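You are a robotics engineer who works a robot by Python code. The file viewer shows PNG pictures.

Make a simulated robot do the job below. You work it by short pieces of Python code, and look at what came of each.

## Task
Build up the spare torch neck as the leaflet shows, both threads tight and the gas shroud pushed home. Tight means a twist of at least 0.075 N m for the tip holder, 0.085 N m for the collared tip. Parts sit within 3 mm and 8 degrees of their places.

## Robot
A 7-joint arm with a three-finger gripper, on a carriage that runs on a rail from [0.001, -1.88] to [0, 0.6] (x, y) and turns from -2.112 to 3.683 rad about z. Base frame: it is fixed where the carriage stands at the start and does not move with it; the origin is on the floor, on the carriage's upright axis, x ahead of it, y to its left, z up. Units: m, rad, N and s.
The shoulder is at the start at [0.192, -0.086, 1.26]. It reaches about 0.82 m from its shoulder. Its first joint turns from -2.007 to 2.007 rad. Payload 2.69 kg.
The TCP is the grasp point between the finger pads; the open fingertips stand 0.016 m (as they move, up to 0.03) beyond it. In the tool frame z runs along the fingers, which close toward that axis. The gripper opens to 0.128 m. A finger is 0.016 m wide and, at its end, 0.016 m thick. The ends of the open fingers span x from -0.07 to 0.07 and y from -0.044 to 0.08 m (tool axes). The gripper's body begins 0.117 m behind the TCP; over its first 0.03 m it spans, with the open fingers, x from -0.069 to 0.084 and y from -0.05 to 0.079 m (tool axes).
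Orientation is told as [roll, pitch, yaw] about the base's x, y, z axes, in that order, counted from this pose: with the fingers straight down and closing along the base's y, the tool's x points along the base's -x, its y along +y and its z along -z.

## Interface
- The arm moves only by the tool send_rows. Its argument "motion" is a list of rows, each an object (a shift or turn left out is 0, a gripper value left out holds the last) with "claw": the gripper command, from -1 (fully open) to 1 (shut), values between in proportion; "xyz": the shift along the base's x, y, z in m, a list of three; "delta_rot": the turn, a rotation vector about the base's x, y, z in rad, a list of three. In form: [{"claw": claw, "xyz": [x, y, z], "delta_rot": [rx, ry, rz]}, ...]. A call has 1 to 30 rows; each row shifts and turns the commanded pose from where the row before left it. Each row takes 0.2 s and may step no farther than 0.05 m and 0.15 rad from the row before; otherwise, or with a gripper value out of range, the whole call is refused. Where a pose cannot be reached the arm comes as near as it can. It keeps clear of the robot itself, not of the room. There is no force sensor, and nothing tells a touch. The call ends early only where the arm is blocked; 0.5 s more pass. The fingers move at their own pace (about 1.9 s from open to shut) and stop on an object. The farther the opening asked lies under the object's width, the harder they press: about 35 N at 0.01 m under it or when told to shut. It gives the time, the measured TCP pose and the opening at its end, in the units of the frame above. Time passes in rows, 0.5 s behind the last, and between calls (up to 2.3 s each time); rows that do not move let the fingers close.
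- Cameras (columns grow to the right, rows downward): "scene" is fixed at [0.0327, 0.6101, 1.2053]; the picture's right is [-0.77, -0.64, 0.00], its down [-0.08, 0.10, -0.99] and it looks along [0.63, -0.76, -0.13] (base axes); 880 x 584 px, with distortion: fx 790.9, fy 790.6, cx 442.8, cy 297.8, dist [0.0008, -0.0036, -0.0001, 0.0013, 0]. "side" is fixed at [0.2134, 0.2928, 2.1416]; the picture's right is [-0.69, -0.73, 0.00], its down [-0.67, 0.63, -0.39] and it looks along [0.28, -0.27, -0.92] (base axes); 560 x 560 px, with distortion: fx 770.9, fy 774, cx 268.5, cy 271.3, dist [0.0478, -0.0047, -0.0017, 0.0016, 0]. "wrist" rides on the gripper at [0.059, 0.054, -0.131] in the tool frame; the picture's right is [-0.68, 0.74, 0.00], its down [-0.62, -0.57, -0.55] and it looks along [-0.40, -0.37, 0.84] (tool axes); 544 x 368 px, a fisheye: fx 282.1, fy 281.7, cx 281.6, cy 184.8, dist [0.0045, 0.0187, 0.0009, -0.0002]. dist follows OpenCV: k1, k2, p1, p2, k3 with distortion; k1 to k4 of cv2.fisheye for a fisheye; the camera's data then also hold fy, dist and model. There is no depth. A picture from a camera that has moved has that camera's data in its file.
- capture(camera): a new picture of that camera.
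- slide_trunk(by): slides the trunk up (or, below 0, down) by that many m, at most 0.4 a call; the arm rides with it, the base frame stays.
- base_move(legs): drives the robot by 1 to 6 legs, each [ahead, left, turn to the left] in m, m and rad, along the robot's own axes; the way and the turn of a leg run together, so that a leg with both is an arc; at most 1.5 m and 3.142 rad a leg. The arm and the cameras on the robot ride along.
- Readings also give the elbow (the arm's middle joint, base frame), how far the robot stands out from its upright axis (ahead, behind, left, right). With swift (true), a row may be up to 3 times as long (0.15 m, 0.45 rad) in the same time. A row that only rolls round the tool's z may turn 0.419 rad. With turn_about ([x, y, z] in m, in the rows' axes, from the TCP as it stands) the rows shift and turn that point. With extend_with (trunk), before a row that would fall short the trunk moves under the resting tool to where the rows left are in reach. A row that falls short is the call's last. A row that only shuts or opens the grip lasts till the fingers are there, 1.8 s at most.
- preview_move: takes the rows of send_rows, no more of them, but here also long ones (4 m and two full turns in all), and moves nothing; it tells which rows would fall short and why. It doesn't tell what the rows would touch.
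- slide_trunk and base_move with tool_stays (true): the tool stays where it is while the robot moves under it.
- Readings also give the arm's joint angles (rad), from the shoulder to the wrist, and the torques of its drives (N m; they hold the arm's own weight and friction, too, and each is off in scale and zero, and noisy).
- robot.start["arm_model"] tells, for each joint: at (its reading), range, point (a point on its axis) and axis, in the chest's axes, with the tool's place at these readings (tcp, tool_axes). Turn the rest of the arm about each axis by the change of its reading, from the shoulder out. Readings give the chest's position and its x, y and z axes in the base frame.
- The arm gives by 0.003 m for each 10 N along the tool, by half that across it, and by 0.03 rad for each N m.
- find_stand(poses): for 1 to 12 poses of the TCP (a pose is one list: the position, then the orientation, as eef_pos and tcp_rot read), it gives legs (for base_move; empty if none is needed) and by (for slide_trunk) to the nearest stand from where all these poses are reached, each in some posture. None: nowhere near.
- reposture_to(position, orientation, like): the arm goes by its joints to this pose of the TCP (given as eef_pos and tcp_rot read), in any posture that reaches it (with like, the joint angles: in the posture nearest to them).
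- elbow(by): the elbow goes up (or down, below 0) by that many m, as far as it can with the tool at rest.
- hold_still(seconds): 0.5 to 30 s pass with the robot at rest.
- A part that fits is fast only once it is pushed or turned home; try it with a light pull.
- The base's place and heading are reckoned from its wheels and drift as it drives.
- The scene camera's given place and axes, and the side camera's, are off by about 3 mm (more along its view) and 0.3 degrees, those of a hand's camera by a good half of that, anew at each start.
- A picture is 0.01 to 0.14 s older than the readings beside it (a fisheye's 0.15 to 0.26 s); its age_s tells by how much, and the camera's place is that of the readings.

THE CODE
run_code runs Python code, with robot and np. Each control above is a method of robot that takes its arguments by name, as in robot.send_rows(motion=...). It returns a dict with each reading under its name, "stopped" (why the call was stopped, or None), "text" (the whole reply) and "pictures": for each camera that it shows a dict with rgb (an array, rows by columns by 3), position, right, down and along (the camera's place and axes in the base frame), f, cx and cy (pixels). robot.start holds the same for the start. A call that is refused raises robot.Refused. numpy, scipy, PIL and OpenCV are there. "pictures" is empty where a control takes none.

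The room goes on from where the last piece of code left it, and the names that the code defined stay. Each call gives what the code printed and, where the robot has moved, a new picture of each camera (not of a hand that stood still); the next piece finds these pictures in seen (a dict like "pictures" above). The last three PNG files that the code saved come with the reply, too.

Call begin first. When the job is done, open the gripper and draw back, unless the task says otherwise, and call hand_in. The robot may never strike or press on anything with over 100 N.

Request:
begin()

```text
The code runs in /workdir/runs/start0.
time_s: 0.0
eef_pos: [0.4318, -0.1864, 1.3325]
tcp_rot: [-0.001, -0.002, -0.001]
opening: 0.1276
joint angles: [0.578, -0.178, -0.021, 1.552, -0.644, 1.967, -1.044]
joint torques: [0.26, 0.23, -6.74, -3.95, 0.05, 0.09, 0.0]
elbow: [0.2191, -0.0974, 1.5665]
trunk travel left (down, up): [-0.897, 0.093]
robot x, y, heading: [0.003, -0.0006, 0.003]
stands out: [0.512, 0.218, 0.81, 2.09]
chest position: [-0.0004, -0.0003, 1.2805]
chest axes: [[1.0, 0.0, 0.0], [0.0, 1.0, 0.0], [0.0, 0.0, 1.0]]
at 0 s; pictures: scene, wrist, side
```

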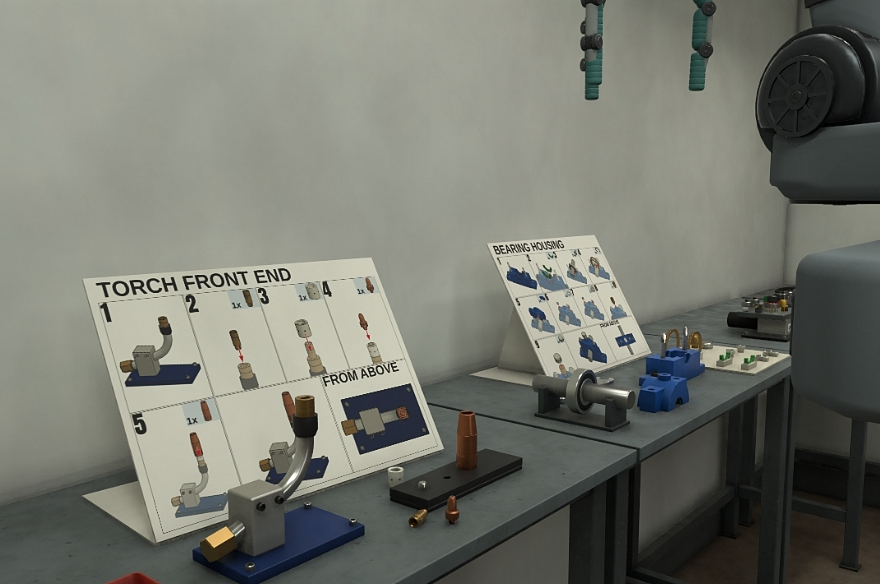

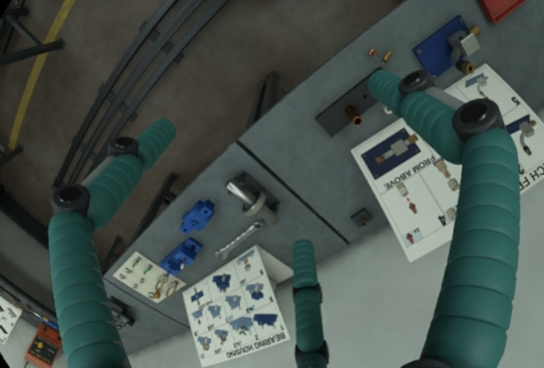

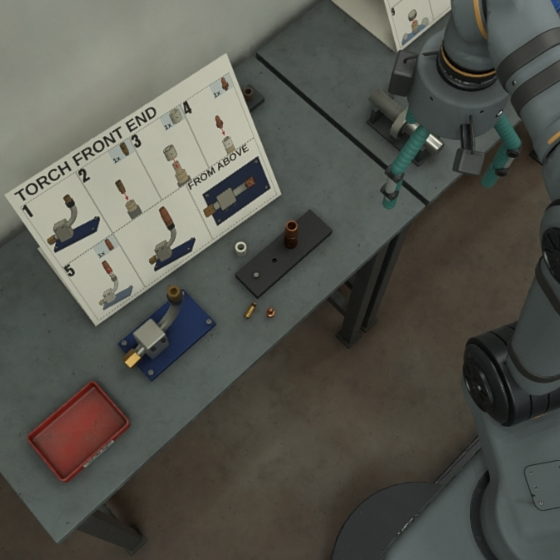

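```python
import cv2, json
from PIL import Image
s=robot.start
for k,v in s.items():
    if k not in('pictures',): print(k,v)
for k,p in s['pictures'].items():
    print(k,{a:b for a,b in p.items() if a!='rgb'},p['rgb'].shape)
def crop(p,x0,y0,x1,y1,sc,name):
    im=p['rgb'] if isinstance(p,dict) else p
    c=im[y0:y1,x0:x1]
    c=cv2.resize(c,None,fx=sc,fy=sc,interpolation=cv2.INTER_CUBIC)
    Image.fromarray(c).save(name)
P=s['pictures']
crop(P['scene'],80,250,450,550,3.5,'a.png')
crop(P['scene'],370,390,540,550,6,'b.png')
crop(P['side'],100,190,350,390,5,'c.png')
```

```text
stopped None
text time_s: 0.0
eef_pos: [0.4318, -0.1864, 1.3325]
tcp_rot: [-0.001, -0.002, -0.001]
opening: 0.1276
joint angles: [0.578, -0.178, -0.021, 1.552, -0.644, 1.967, -1.044]
joint torques: [0.26, 0.23, -6.74, -3.95, 0.05, 0.09, 0.0]
elbow: [0.2191, -0.0974, 1.5665]
trunk travel left (down, up): [-0.897, 0.093]
robot x, y, heading: [0.003, -0.0006, 0.003]
stands out: [0.512, 0.218, 0.81, 2.09]
chest position: [-0.0004, -0.0003, 1.2805]
chest axes: [[1.0, 0.0, 0.0], [0.0, 1.0, 0.0], [0.0, 0.0, 1.0]]
time_s 0.0
eef_pos [0.4318, -0.1864, 1.3325]
tcp_rot [-0.001, -0.002, -0.001]
opening 0.1276
joint angles [0.578, -0.178, -0.021, 1.552, -0.644, 1.967, -1.044]
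joint torques [0.26, 0.23, -6.74, -3.95, 0.05, 0.09, 0.0]
elbow [0.2191, -0.0974, 1.5665]
trunk travel left (down, up) [-0.897, 0.093]
robot x, y, heading [0.003, -0.0006, 0.003]
stands out [0.512, 0.218, 0.81, 2.09]
chest position [-0.0004, -0.0003, 1.2805]
chest axes [[1.0, 0.0, 0.0], [0.0, 1.0, 0.0], [0.0, 0.0, 1.0]]
arm_model {'at': [0.5777, -0.1775, -0.02077, 1.55107, -0.64315, 1.96734, -1.04353], 'range': [[-1.95477, 1.95477], [-2.35619, 2.35619], [-0.31416, 2.70526], [0.03491, 2.56563], [-2.86234, 2.86234], [-2.86234, 2.86234], [-3.00197, 3.00197]], 'point': [[0.06, 0.0, -0.1], [0.1915, -0.0857, -0.02], [0.1915, -0.0857, 0.0], [0.2184, -0.0971, 0.2879], [0.2857, -0.1256, 0.326], [0.4315, -0.1873, 0.3324], [0.4316, -0.1872, 0.2624]], 'axis': [[0.0, 0.0, -1.0], [0.0, 0.0, -1.0], [0.3896, 0.921, 0.0], [0.3896, 0.921, 0.0], [0.9202, -0.3893, 0.0406], [0.7496, 0.4352, -0.4987], [0.0015, 0.0008, -1.0]], 'slides': [False, False, False, False, False, False, False], 'tcp': [0.432, -0.187, 0.0524], 'tool_axes': [[-1.0, 0.0011, -0.0015], [0.0011, 1.0, 0.0008], [0.0015, 0.0008, -1.0]]}
scene {'position': array([0.0327, 0.6101, 1.2053]), 'right': array([-0.7682, -0.6402,  0.    ]), 'down': array([-0.0833,  0.1   , -0.9915]), 'along': array([ 0.6348, -0.7617, -0.1302]), 'f': 790.9, 'cx': 442.8, 'cy': 297.8, 'fy': 790.6, 'dist': array([ 0.0008, -0.0036, -0.0001,  0.0013,  0.    ]), 'model': 'radial', 'age_s': 0.093} (584, 880, 3)
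wrist {'position': array([ 0.3731, -0.1341,  1.4638]), 'right': array([0.6777, 0.7354, 0.0017]), 'down': array([ 0.6137, -0.5668,  0.5498]), 'along': array([ 0.4052, -0.3716, -0.8354]), 'f': 282.1, 'cx': 281.6, 'cy': 184.8, 'fy': 281.7, 'dist': array([ 0.0045,  0.0187,  0.0009, -0.0002]), 'model': 'fisheye', 'age_s': 0.251} (368, 544, 3)
side {'position': array([0.2134, 0.2928, 2.1416]), 'right': array([-0.686 , -0.7276,  0.    ]), 'down': array([-0.6699,  0.6315, -0.3903]), 'along': array([ 0.284 , -0.2677, -0.9207]), 'f': 770.9, 'cx': 268.5, 'cy': 271.3, 'fy': 774.0, 'dist': array([ 0.0478, -0.0047, -0.0017,  0.0016,  0.    ]), 'model': 'radial', 'age_s': 0.097} (560, 560, 3)
at 0 s; pictures: a.png, b.png, c.png
```

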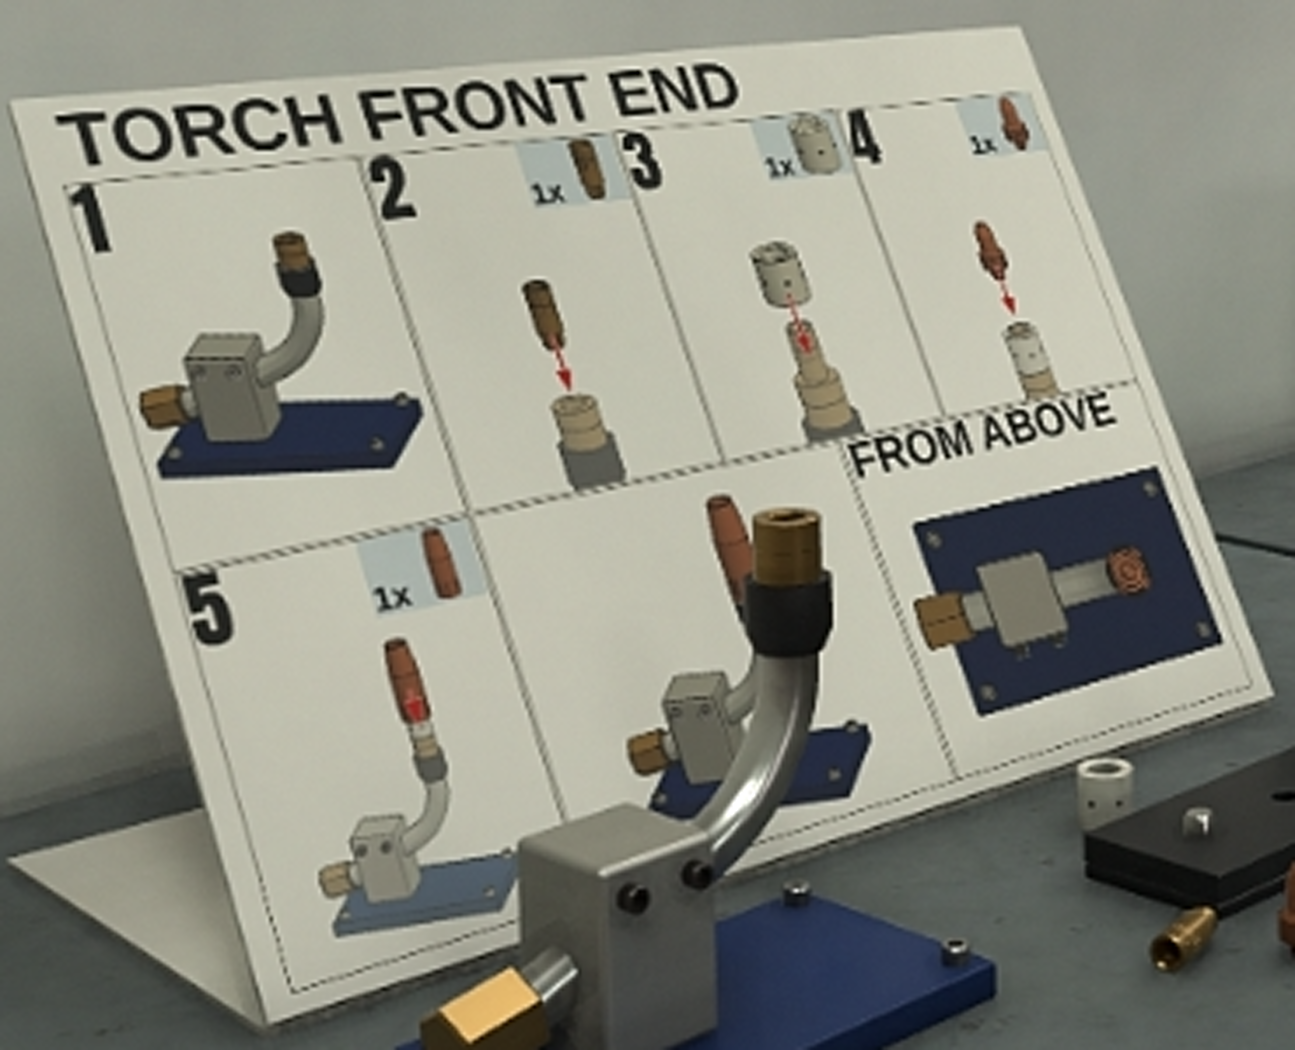

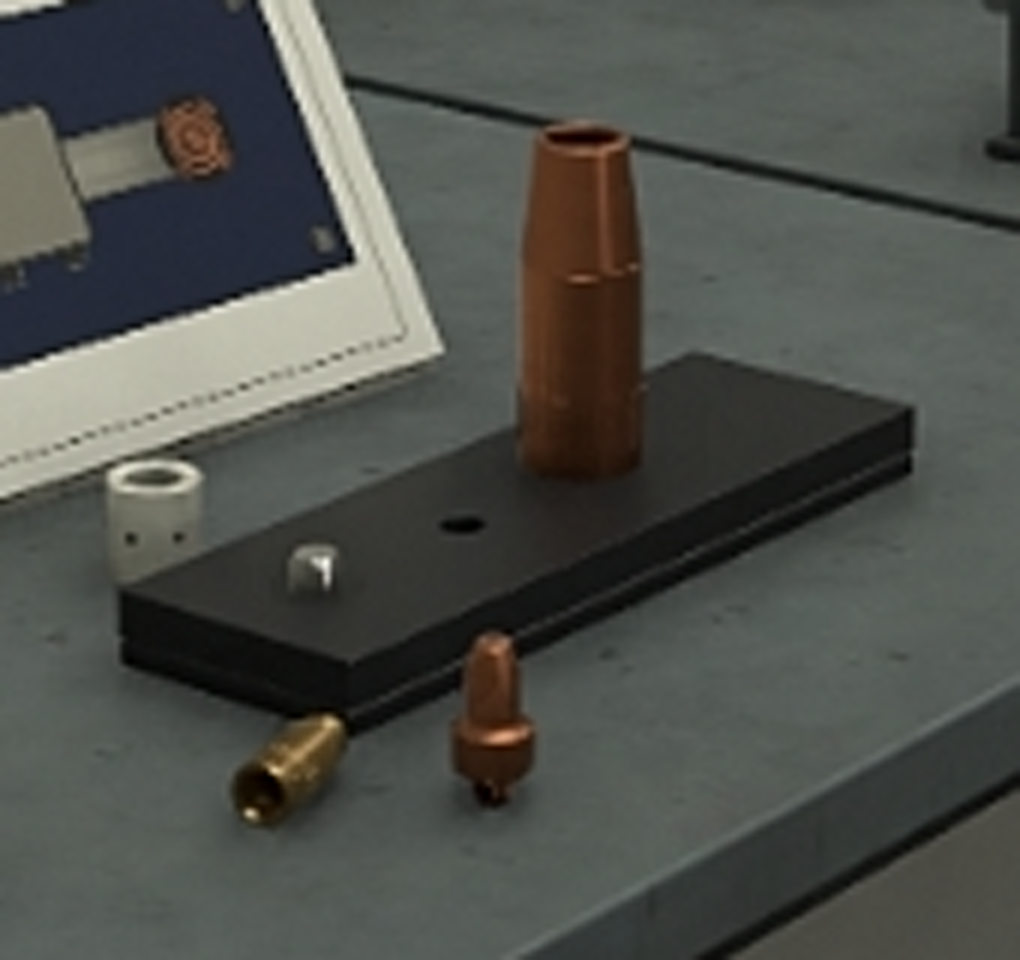

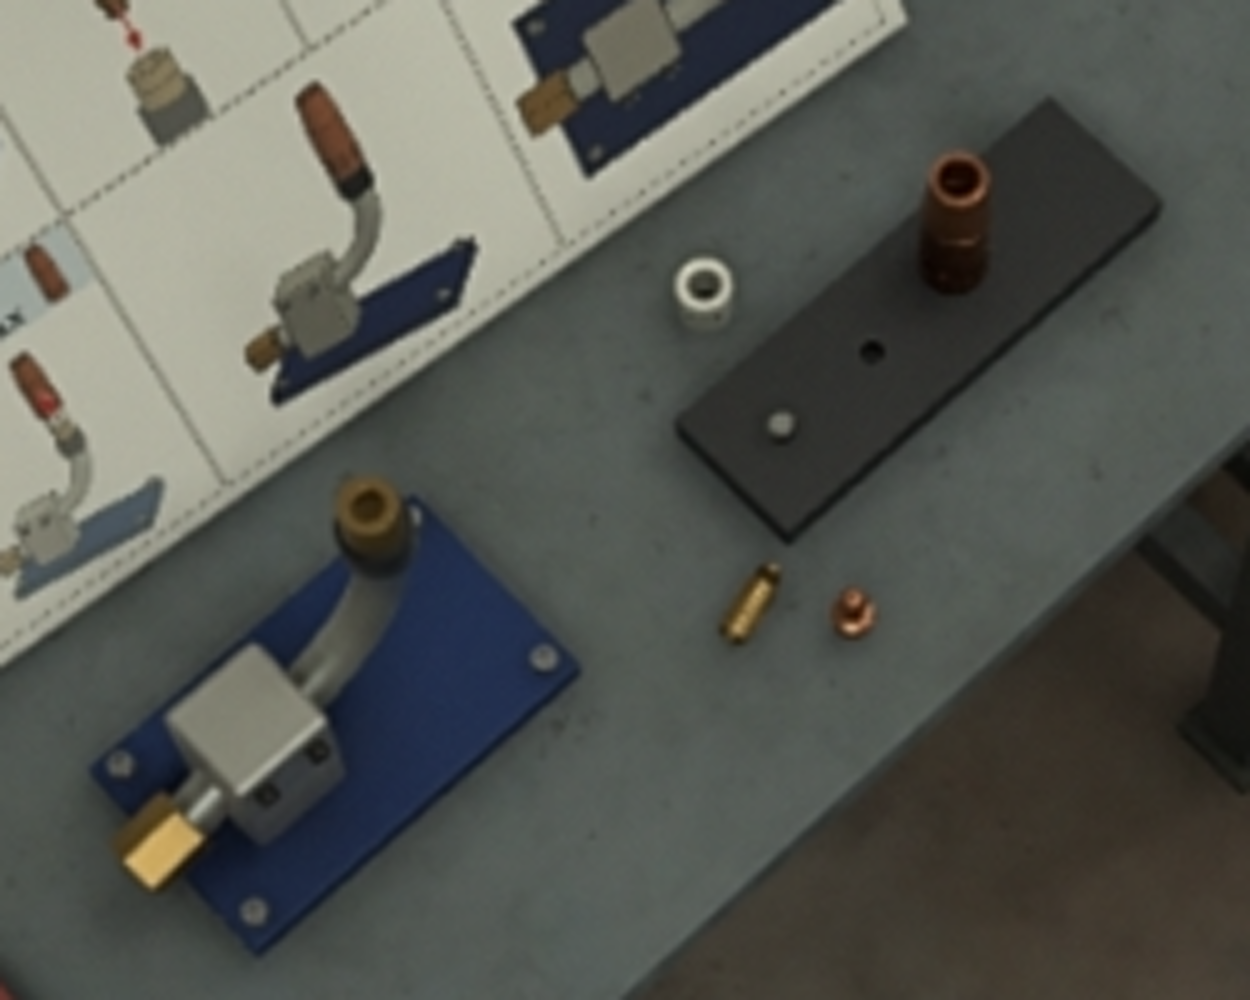

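```python
import time
from scipy.spatial.transform import Rotation as Rot
from scipy.optimize import least_squares
np.set_printoptions(precision=4,suppress=True,linewidth=150)
def Kof(p): return np.array([[p['f'],0,p['cx']],[0,p.get('fy',p['f']),p['cy']],[0,0,1.]])
def Rof(p):
    R=np.array([p['right'],p['down'],p['along']],float)
    u,s_,vt=np.linalg.svd(R); return u@vt
def proj(p,X):
    X=np.atleast_2d(np.array(X,float)); c=(X-p['position'])@Rof(p).T
    if p['model']=='fisheye':
        uv,_=cv2.fisheye.projectPoints(c.reshape(-1,1,3),np.zeros(3),np.zeros(3),Kof(p),np.array(p['dist'],float))
    else:
        uv,_=cv2.projectPoints(c.reshape(-1,1,3),np.zeros(3),np.zeros(3),Kof(p),np.array(p['dist'],float))
    return uv.reshape(-1,2)
def ray(p,uv):
    uv=np.array(uv,float).reshape(1,1,2)
    if p['model']=='fisheye': n=cv2.fisheye.undistortPoints(uv,Kof(p),np.array(p['dist'],float))
    else: n=cv2.undistortPoints(uv,Kof(p),np.array(p['dist'],float))
    d=np.array([*n.ravel(),1.])@Rof(p); return d/np.linalg.norm(d)
def tri(obs):
    A=np.zeros((3,3));b=np.zeros(3)
    for p,uv in obs:
        d=ray(p,uv);M=np.eye(3)-np.outer(d,d);A+=M;b+=M@p['position']
    X=np.linalg.solve(A,b)
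    return X,[np.round(proj(p,X)[0]-np.array(uv),2) for p,uv in obs]
def onz(p,uv,z):
    d=ray(p,uv);return p['position']+d*(z-p['position'][2])/d[2]
def un(x0,y0,sc,u,v): return (x0+(u+.5)/sc-.5,y0+(v+.5)/sc-.5)
S0=P['scene'];D0=P['side']
A=lambda u,v:un(80,250,3.5,u,v);B=lambda u,v:un(370,390,6,u,v);C=lambda u,v:un(100,190,5,u,v)
pts={'neck top':(A(787,515),C(368,503)),'shroud top':(B(583,135),C(958,178)),'diff top':(B(155,474),C(703,285)),
'tip top':(B(492,636),C(853,597)),'peg top':(B(314,550),C(781,423)),'hole':(B(462,524),C(872,351)),
'board c1':(B(352,662),C(789,535)),'board c2':(B(120,592),C(677,428)),'board c3':(B(914,408),C(1161,203)),'board c4':(B(695,352),C(1051,98)),
'holder big':(B(258,796),C(733,635)),'holder small':(B(335,724),C(772,570)),'bolt':(A(955,945),C(543,657))}
for k,(a,b) in pts.items(): print(k,*tri([(S0,a),(D0,b)]))
crop(P['scene'],185,280,390,400,6,'a.png')
crop(P['side'],90,60,250,230,6,'b.png')
```

```text
neck top [0.6466 0.0939 0.9993] [array([0.59, 0.05]), array([-0.38, -0.01])]
shroud top [ 0.6223 -0.1455  0.9359] [array([0.86, 0.05]), array([-0.6, -0.1])]
diff top [ 0.6765 -0.0723  0.8705] [array([0.51, 0.03]), array([-0.34, -0.04])]
tip top [ 0.5493 -0.0263  0.882 ] [array([1.09, 0.07]), array([-0.67, -0.11])]
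peg top [ 0.617  -0.0548  0.8736] [array([1.06, 0.07]), array([-0.69, -0.09])]
hole [ 0.6173 -0.1002  0.8659] [array([0.91, 0.06]), array([-0.6, -0.1])]
board c1 [ 0.5857 -0.0297  0.8667] [array([0.97, 0.06]), array([-0.6 , -0.09])]
board c2 [ 0.6435 -0.0283  0.8664] [array([1.15, 0.07]), array([-0.74, -0.08])]
board c3 [ 0.5877 -0.2182  0.8657] [array([0.97, 0.06]), array([-0.67, -0.15])]
board c4 [ 0.6466 -0.2188  0.8656] [array([1.28, 0.08]), array([-0.91, -0.17])]
holder big [0.5751 0.0079 0.8559] [array([1.29, 0.08]), array([-0.78, -0.1 ])]
holder small [ 0.5816 -0.0187  0.8593] [array([0.15, 0.01]), array([-0.09, -0.01])]
bolt [0.6106 0.0637 0.8675] [array([0.37, 0.02]), array([-0.22, -0.02])]
at 0 s; pictures: a.png, b.png
```

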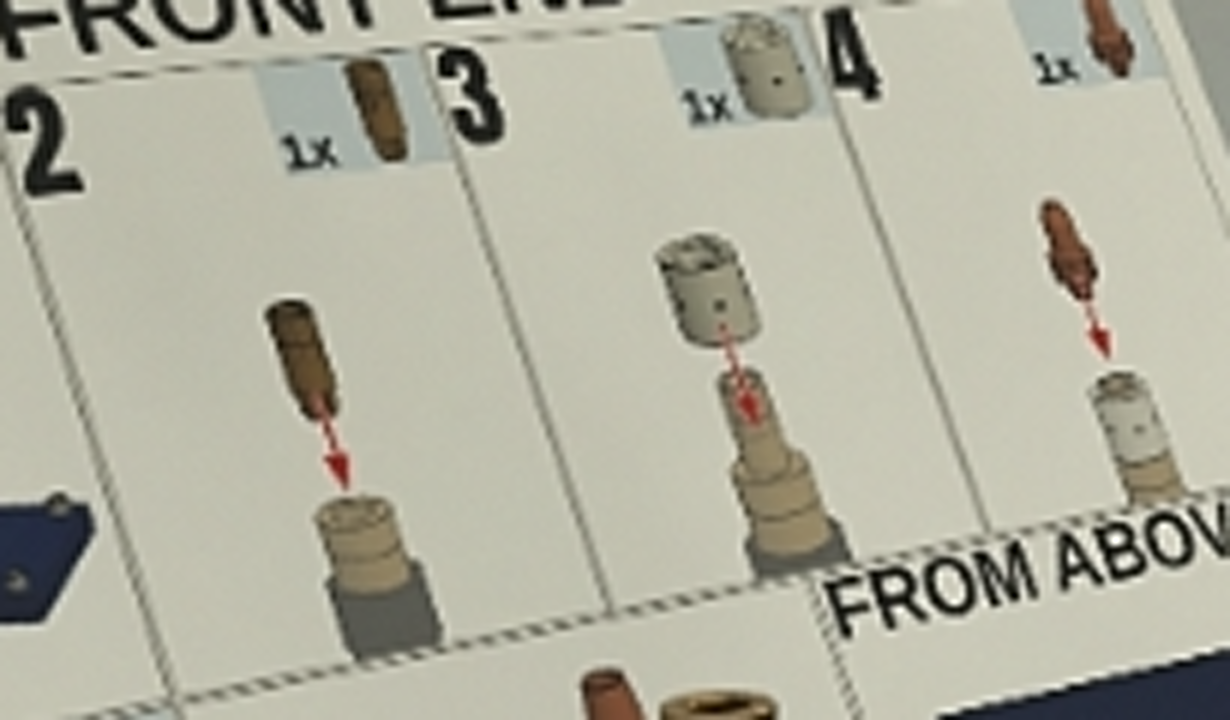

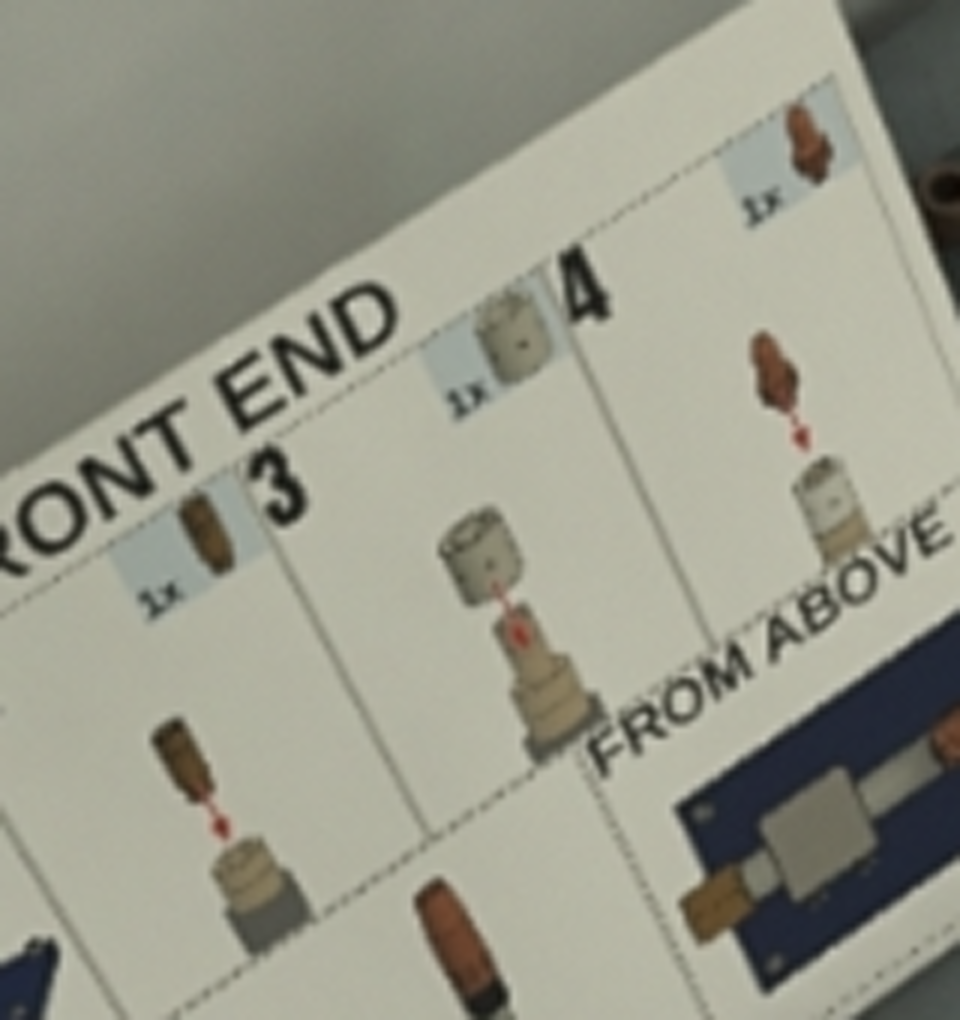

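```python
for k,(a,b) in {'leaf TL':((83,279),(6,194)),'leaf TR':((371,258),(226,54)),'leaf BL':((156,543),(96,325)),'leaf BR':((444,449),(281,194))}.items(): print(k,*tri([(S0,a),(D0,b)]))
print('edge',onz(D0,(60,541),.85),onz(D0,(426,205),.85))
R0=np.diag([-1.,1,-1])
def Rt(rpy): return Rot.from_euler('xyz',rpy).as_matrix()@R0
def rpy_of(R): return Rot.from_matrix(R@R0.T).as_euler('xyz')
class St: pass
st=St(); st.r=robot.start; st.p=np.array(s['eef_pos']); st.R=Rt([0,0,0]); st.claw=-1
LOG=[]
def upd(r):
    st.r=r; LOG.append({k:v for k,v in r.items() if k not in('pictures','text')})
    if r.get('stopped'): print('STOPPED:',r['stopped'])
    return r
def show(r=None):
    r=r or st.r
    print('t',r['time_s'],'pos',r['eef_pos'],'rot',r['tcp_rot'],'open',r['opening'],'\n q',r['joint angles'],'tau',r['joint torques'],'cmd',st.p,rpy_of(st.R))
def rows_to(p,R=None,claw=None,step=0.03,rstep=0.12,n=None):
    p=np.array(p,float); R=st.R if R is None else R
    d=p-st.p; rv=Rot.from_matrix(R@st.R.T).as_rotvec()
    n=n or max(1,int(np.ceil(max(np.linalg.norm(d)/step,np.linalg.norm(rv)/rstep))))
    rows=[]
    for i in range(n):
        row={'xyz':(d/n).tolist(),'delta_rot':(rv/n).tolist()}
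        if claw is not None: row['claw']=float(claw)
        rows.append(row)
    return rows
def send(rows,**kw):
    for i in range(0,len(rows),30):
        ch=rows[i:i+30]
        r=upd(robot.send_rows(motion=ch,**kw))
        for w in ch:
            st.p=st.p+np.array(w.get('xyz',[0,0,0])); st.R=Rot.from_rotvec(w.get('delta_rot',[0,0,0])).as_matrix()@st.R
            if 'claw' in w: st.claw=w['claw']
        if r.get('stopped'):
            st.p=np.array(r['eef_pos']); st.R=Rt(r['tcp_rot']); raise RuntimeError('stopped '+str(r['text']))
    return r
def goto(p,R=None,claw=None,**kw): return send(rows_to(p,R,claw,**kw))
def grip(c): return send([{'claw':float(c)}])
def cap(c):
    r=robot.capture(camera=c); return r['pictures'][c]
print(robot.preview_move(motion=rows_to([0.40,0.17,1.15]))['text'])
r=goto([0.40,0.17,1.15]); show(); print(r['text']); print(r['pictures'].keys())
```

```text
leaf TL [0.8947 0.1962 1.1119] [array([1.25, 0.19]), array([-0.89,  0.12])]
leaf TR [ 0.8603 -0.2193  1.1113] [array([0.92, 0.08]), array([-0.83, -0.08])]
leaf BL [0.7449 0.21   0.8537] [array([0.63, 0.02]), array([-0.36,  0.04])]
leaf BR [ 0.7102 -0.2068  0.8541] [array([0.66, 0.04]), array([-0.48, -0.07])]
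edge [0.5026 0.4722 0.85  ] [ 0.5067 -0.3909  0.85  ]
every row is in reach
t 3.5 pos [0.3988, 0.1695, 1.1493] rot [-0.001, -0.002, -0.001] open 0.1276 
 q [-0.351, -0.194, -0.009, 2.353, -0.248, 0.929, 0.302] tau [0.37, -0.15, -6.14, -3.43, 0.17, -0.04, -0.05] cmd [0.4  0.17 1.15] [0. 0. 0.]
time_s: 3.5
eef_pos: [0.3988, 0.1695, 1.1493]
tcp_rot: [-0.001, -0.002, -0.001]
opening: 0.1276
joint angles: [-0.351, -0.194, -0.009, 2.353, -0.248, 0.929, 0.302]
joint torques: [0.37, -0.15, -6.14, -3.43, 0.17, -0.04, -0.05]
elbow: [0.233, 0.0699, 1.5665]
joints allow a turn about the tool's z of: [3.142, -3.491]
trunk travel left (down, up): [-0.897, 0.093]
robot x, y, heading: [0.003, -0.0006, 0.003]
stands out: [0.479, 0.218, 0.81, 2.09]
chest position: [0.0006, -0.0005, 1.2789]
chest axes: [[1.0, 0.0, 0.0001], [0.0, 1.0, 0.0006], [-0.0001, -0.0006, 1.0]]
dict_keys([])
at 3 s; pictures: scene, wrist, side
```

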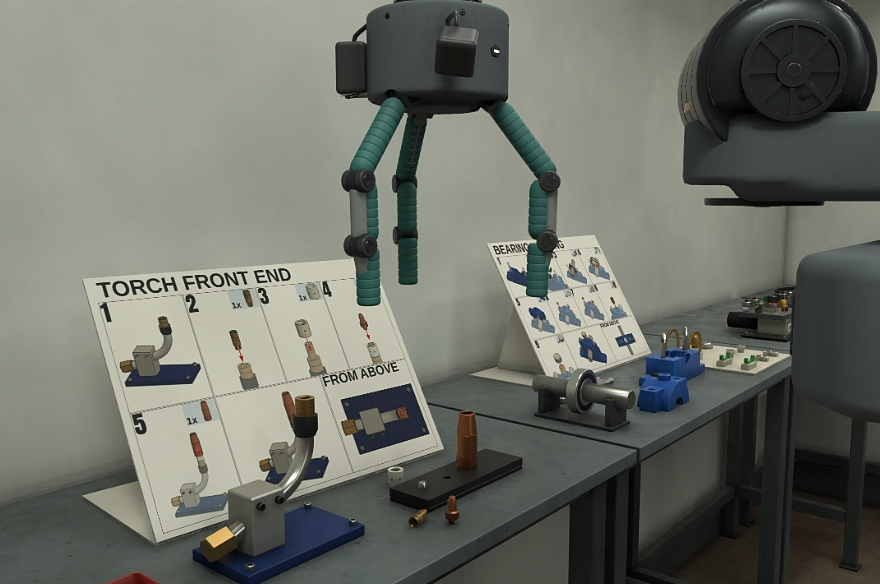

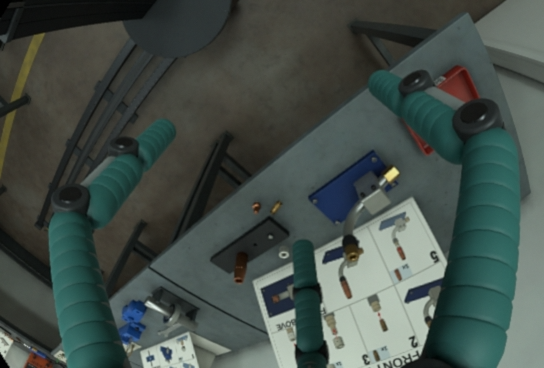

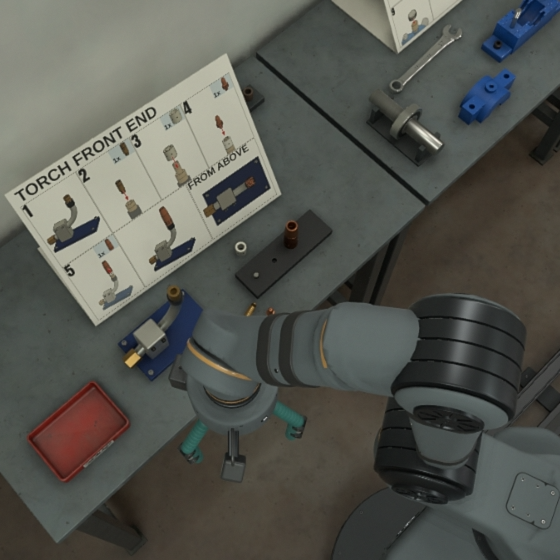

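```python
ims=[];G={}
for c in [0,0.5,0.7,0.8,0.9,1.0]:
    r=grip(c); p=cap('scene'); w=cap('wrist'); G[c]=(r,p,w)
    print(c,r['opening'],r['eef_pos'],r['time_s'],proj(p,r['eef_pos']))
    ims.append(cv2.resize(p['rgb'][190:330,370:510],None,fx=3.4,fy=3.4,interpolation=cv2.INTER_CUBIC))
Image.fromarray(np.vstack([np.hstack(ims[:3]),np.hstack(ims[3:])])).save('a.png')
ims=[cv2.resize(G[c][2]['rgb'][80:260,190:370],None,fx=2.6,fy=2.6,interpolation=cv2.INTER_CUBIC) for c in G]
Image.fromarray(np.vstack([np.hstack(ims[:3]),np.hstack(ims[3:])])).save('b.png')
```

```text
0 0.0639 [0.3994, 0.1701, 1.1494] 4.7 [[442.7909 271.4994]]
0.5 0.0314 [0.3994, 0.17, 1.1494] 5.5 [[442.8789 271.4892]]
0.7 0.0187 [0.3994, 0.17, 1.1494] 6.0 [[442.8789 271.4892]]
0.8 0.0128 [0.3994, 0.17, 1.1494] 6.7 [[442.8789 271.4892]]
0.9 0.0058 [0.3994, 0.17, 1.1494] 7.2 [[442.8789 271.4892]]
1.0 0.0025 [0.3994, 0.17, 1.1494] 7.8 [[442.8789 271.4892]]
at 8 s; pictures: scene, wrist, side, a.png, b.png
```

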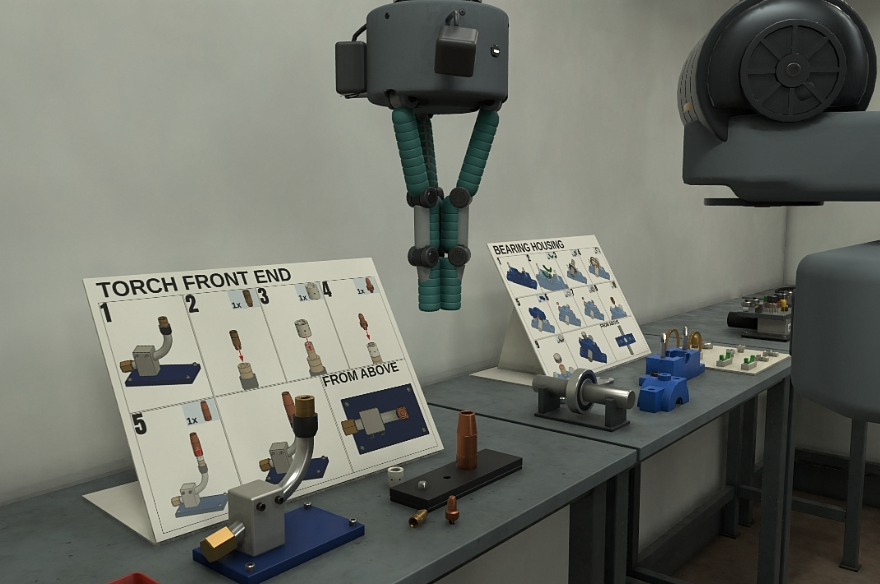

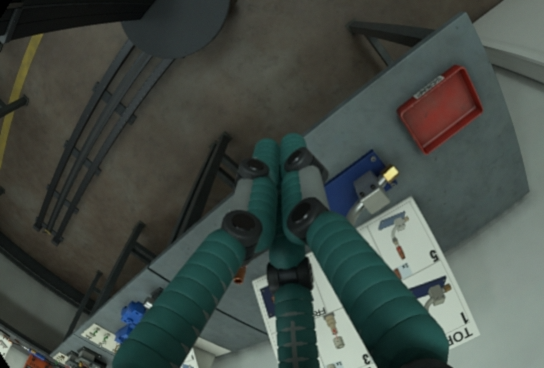

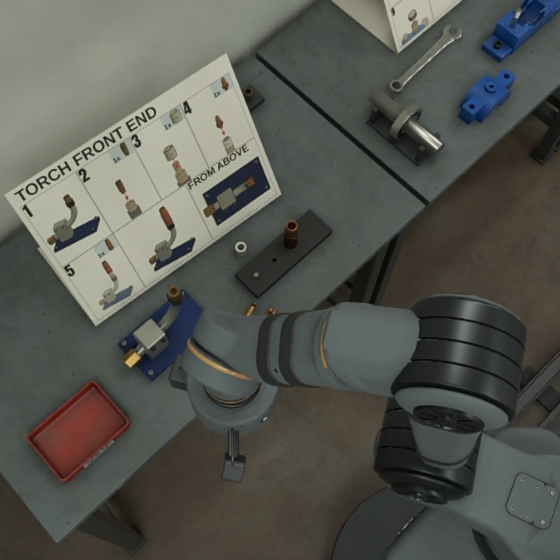

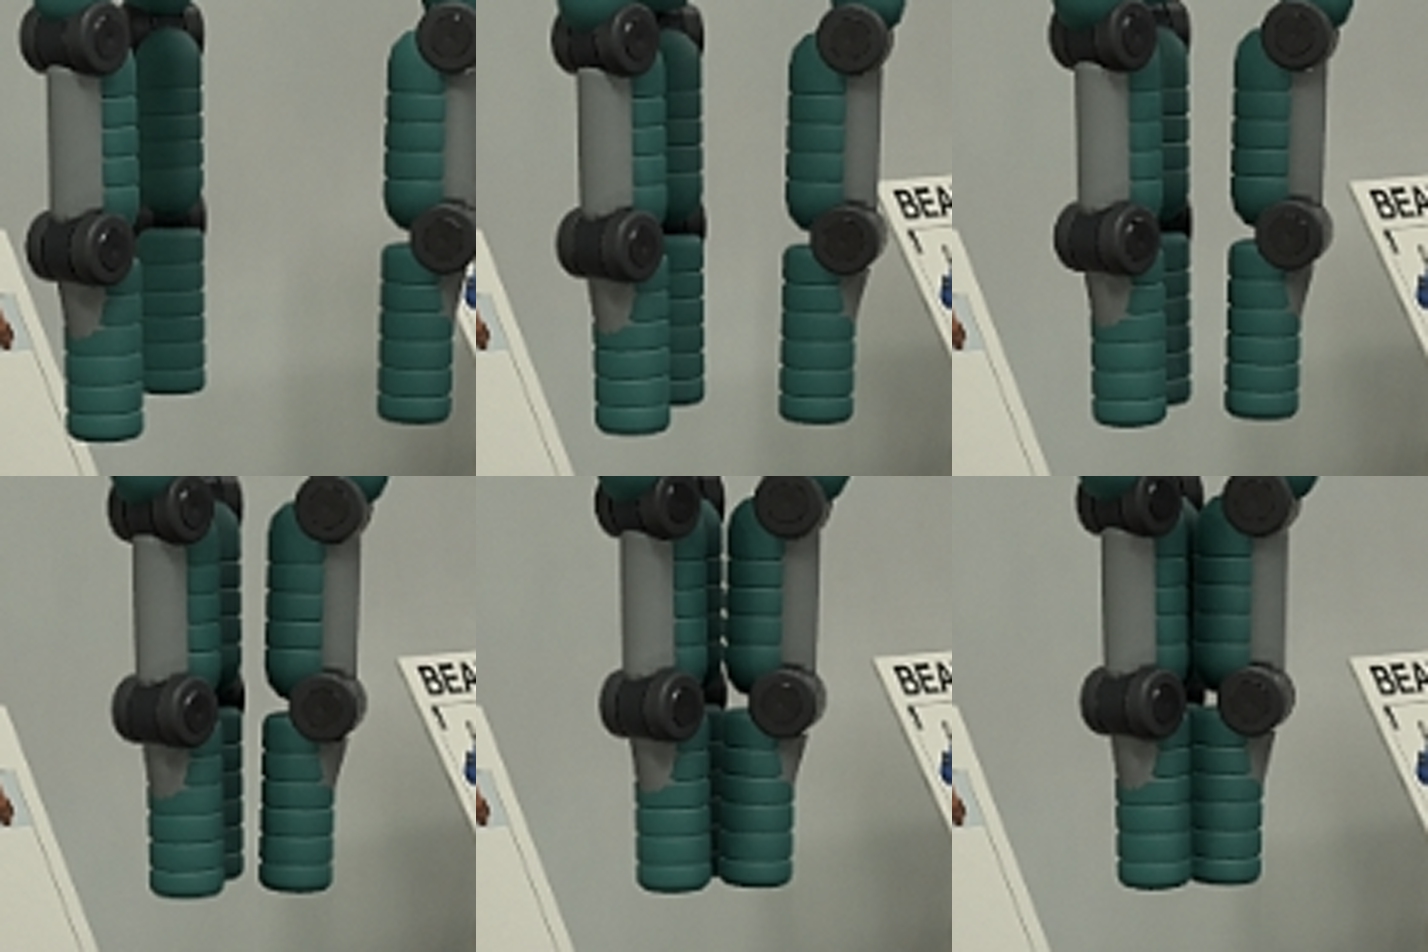

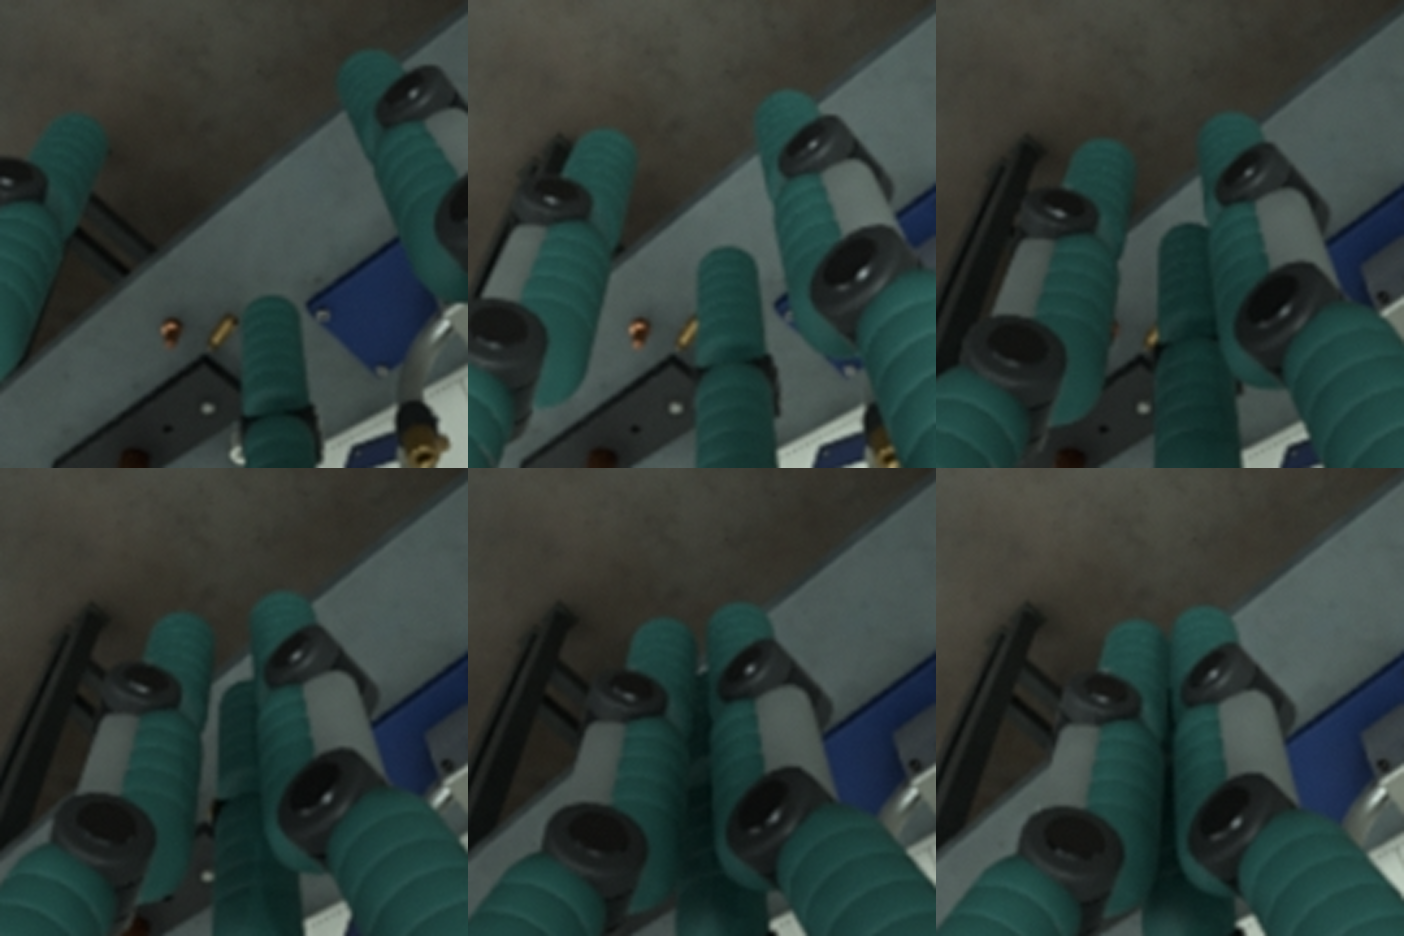

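```python
grip(-1)
V=[]
def snap(tag,cams=('wrist','scene')):
    d={'tag':tag,'r':st.r,'p':np.array(st.r['eef_pos']),'R':Rt(st.r['tcp_rot']),'open':st.r['opening']}
    for c in cams:
        r=robot.capture(camera=c); d[c]=r['pictures'][c]
        if 'eef_pos' in r: d['r']={k:v for k,v in r.items() if k!='pictures'}; d['p']=np.array(r['eef_pos']); d['R']=Rt(r['tcp_rot']); d['open']=r['opening']
    V.append(d); return d
goto([0.58,0.0,1.10]); robot.hold_still(seconds=0.5); d=snap('a'); show(); print(d['r']['text'])
print({k:v for k,v in d['wrist'].items() if k!='rgb'})
print('mount',d['R'].T@(d['wrist']['position']-d['p']),Rof(d['wrist'])@d['R'])
crop(d['wrist'],100,60,460,340,3.5,'a.png')
```

```text
t 12.2 pos [0.5798, 0.0008, 1.0974] rot [0.001, 0.0, -0.001] open 0.1276 
 q [0.056, -0.075, 0.51, 1.824, -0.248, 0.942, -0.229] tau [0.23, 0.52, -11.81, -3.27, 0.1, 0.02, 0.03] cmd [ 0.58 -0.    1.1 ] [0. 0. 0.]
time_s: 12.2
eef_pos: [0.5798, 0.0008, 1.0974]
tcp_rot: [0.001, 0.0, -0.001]
opening: 0.1276
joint angles: [0.056, -0.075, 0.51, 1.824, -0.248, 0.942, -0.229]
joint torques: [0.23, 0.52, -11.81, -3.27, 0.1, 0.02, 0.03]
elbow: [0.3864, -0.0076, 1.5102]
joints allow a turn about the tool's z of: [3.491, -2.793]
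trunk travel left (down, up): [-0.897, 0.093]
robot x, y, heading: [0.003, -0.0006, 0.003]
stands out: [0.66, 0.219, 0.81, 2.09]
chest position: [-0.0009, 0.0001, 1.2801]
chest axes: [[1.0, 0.0, 0.0004], [0.0, 1.0, -0.0003], [-0.0004, 0.0003, 1.0]]
{'position': array([0.5203, 0.0529, 1.2304]), 'right': array([0.6775, 0.7355, 0.0025]), 'down': array([ 0.6142, -0.5676,  0.5482]), 'along': array([ 0.4047, -0.3698, -0.8363]), 'f': 282.1, 'cx': 281.6, 'cy': 184.8, 'fy': 281.7, 'dist': array([ 0.0045,  0.0187,  0.0009, -0.0002]), 'model': 'fisheye', 'age_s': 0.242}
mount [ 0.0596  0.0522 -0.1329] [[-0.6767  0.7362 -0.0018]
 [-0.6148 -0.5665 -0.5488]
 [-0.405  -0.3703  0.836 ]]
at 13 s; pictures: scene, wrist, side, a.png
```

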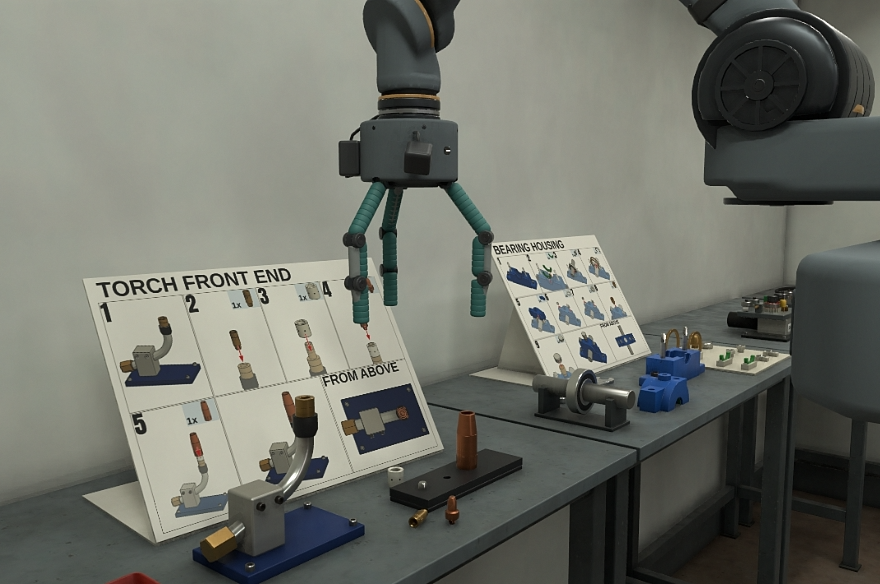

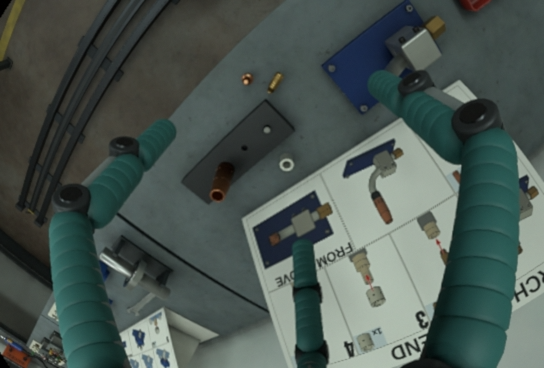

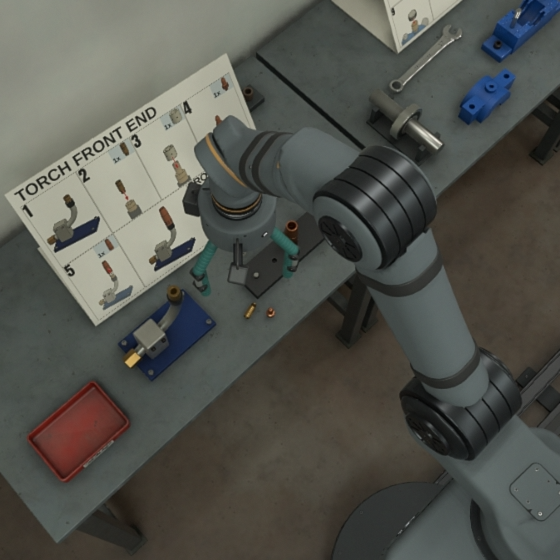

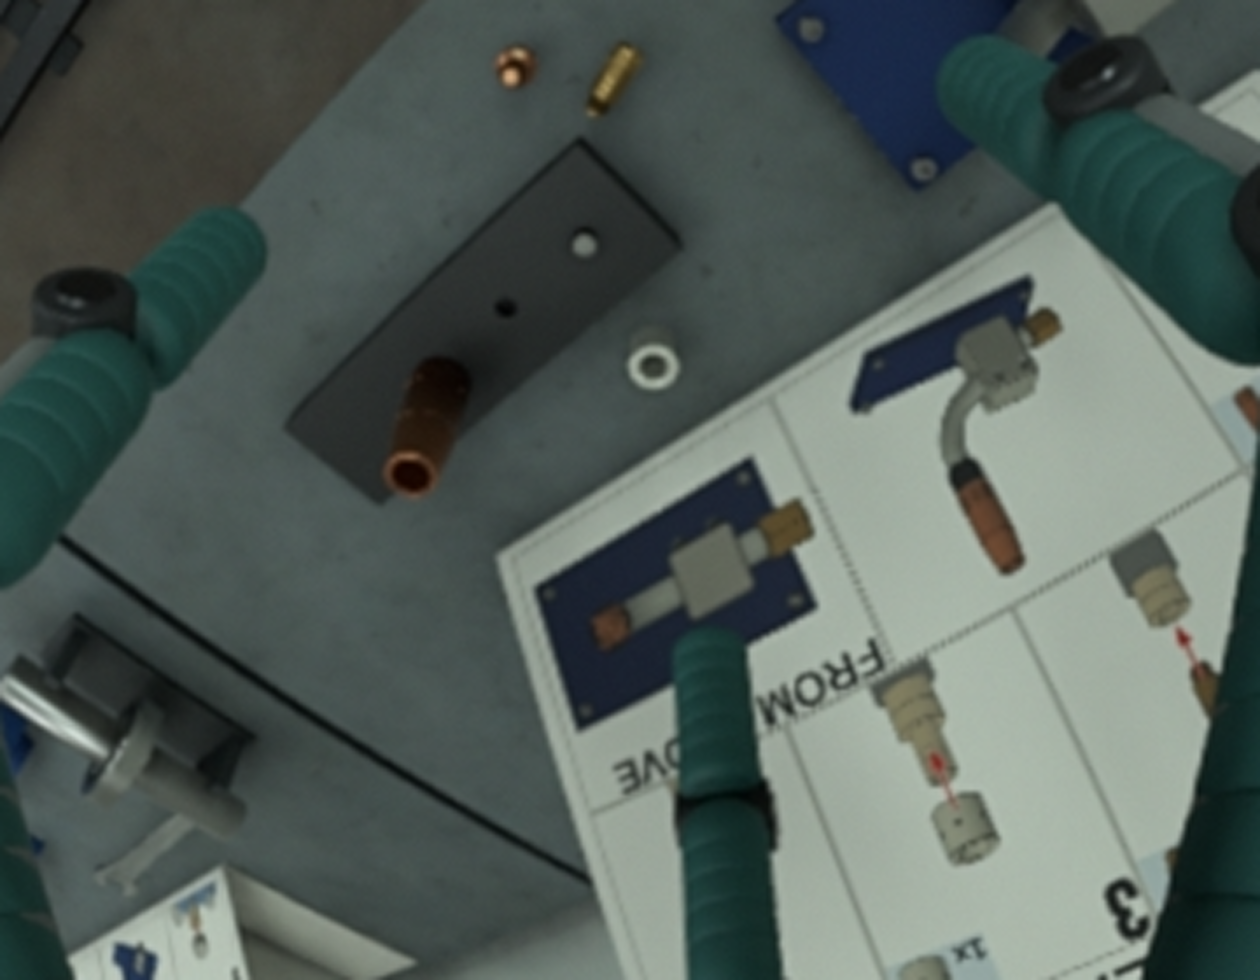

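```python
def snap(tag,cams=('wrist','scene')):
    d={'tag':tag,'cp':st.p.copy(),'cR':st.R.copy()}
    for c in cams:
        r=robot.capture(camera=c); d[c]=r['pictures'][c]
    d['r']={k:v for k,v in r.items() if k!='pictures'}; d['p']=np.array(r['eef_pos']); d['R']=Rt(r['tcp_rot']); d['open']=r['opening']
    V.append(d); return d
V[0]['cp']=st.p.copy();V[0]['cR']=st.R.copy()
def yawto(y,p=None,step=0.35):
    # unwrapped yaw for fingers-down poses
    dy=y-st.yaw; n=max(1,int(np.ceil(abs(dy)/step)))
    if abs(dy)>1e-6: send([{'delta_rot':[0,0,dy/n]} for i in range(n)])
    st.yaw=y
st.yaw=0
def rep(d):
    w=d['wrist']
    print(d['tag'],'p-cmd',(d['p']-d['cp'])*1e3,'rot',Rot.from_matrix(d['R']@d['cR'].T).as_rotvec()*1e3,'mount(cmd)',d['cR'].T@(w['position']-d['cp'])*1e3,'mount(meas)',d['R'].T@(w['position']-d['p'])*1e3,'q7',d['r']['joint angles'][6])
goto([0.6466,0.094,1.10]); goto([0.6466,0.094,1.04])
ims=[]
for y in [0,1,2,3,-1,-2,-2.6,0]:
    yawto(y); robot.hold_still(seconds=0.6); d=snap('n%g'%y); rep(d)
    uv=proj(d['wrist'],[0.6466,0.094,0.999])[0]
    ims.append(cv2.resize(d['wrist']['rgb'][110:190,240:320],None,fx=4.5,fy=4.5,interpolation=cv2.INTER_CUBIC))
Image.fromarray(np.vstack([np.hstack(ims[:4]),np.hstack(ims[4:])])).save('a.png')
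```

```text
Traceback (most recent call last):
  File "code6", line 21, in <module>
    yawto(y); robot.hold_still(seconds=0.6); d=snap('n%g'%y); rep(d)
                                               ~~~~^^^^^^^^^
  File "code6", line 6, in snap
    d['r']={k:v for k,v in r.items() if k!='pictures'}; d['p']=np.array(r['eef_pos']); d['R']=Rt(r['tcp_rot']); d['open']=r['opening']
                                                                        ~^^^^^^^^^^^
KeyError: 'eef_pos'
at 16 s; pictures: scene, wrist, side
```

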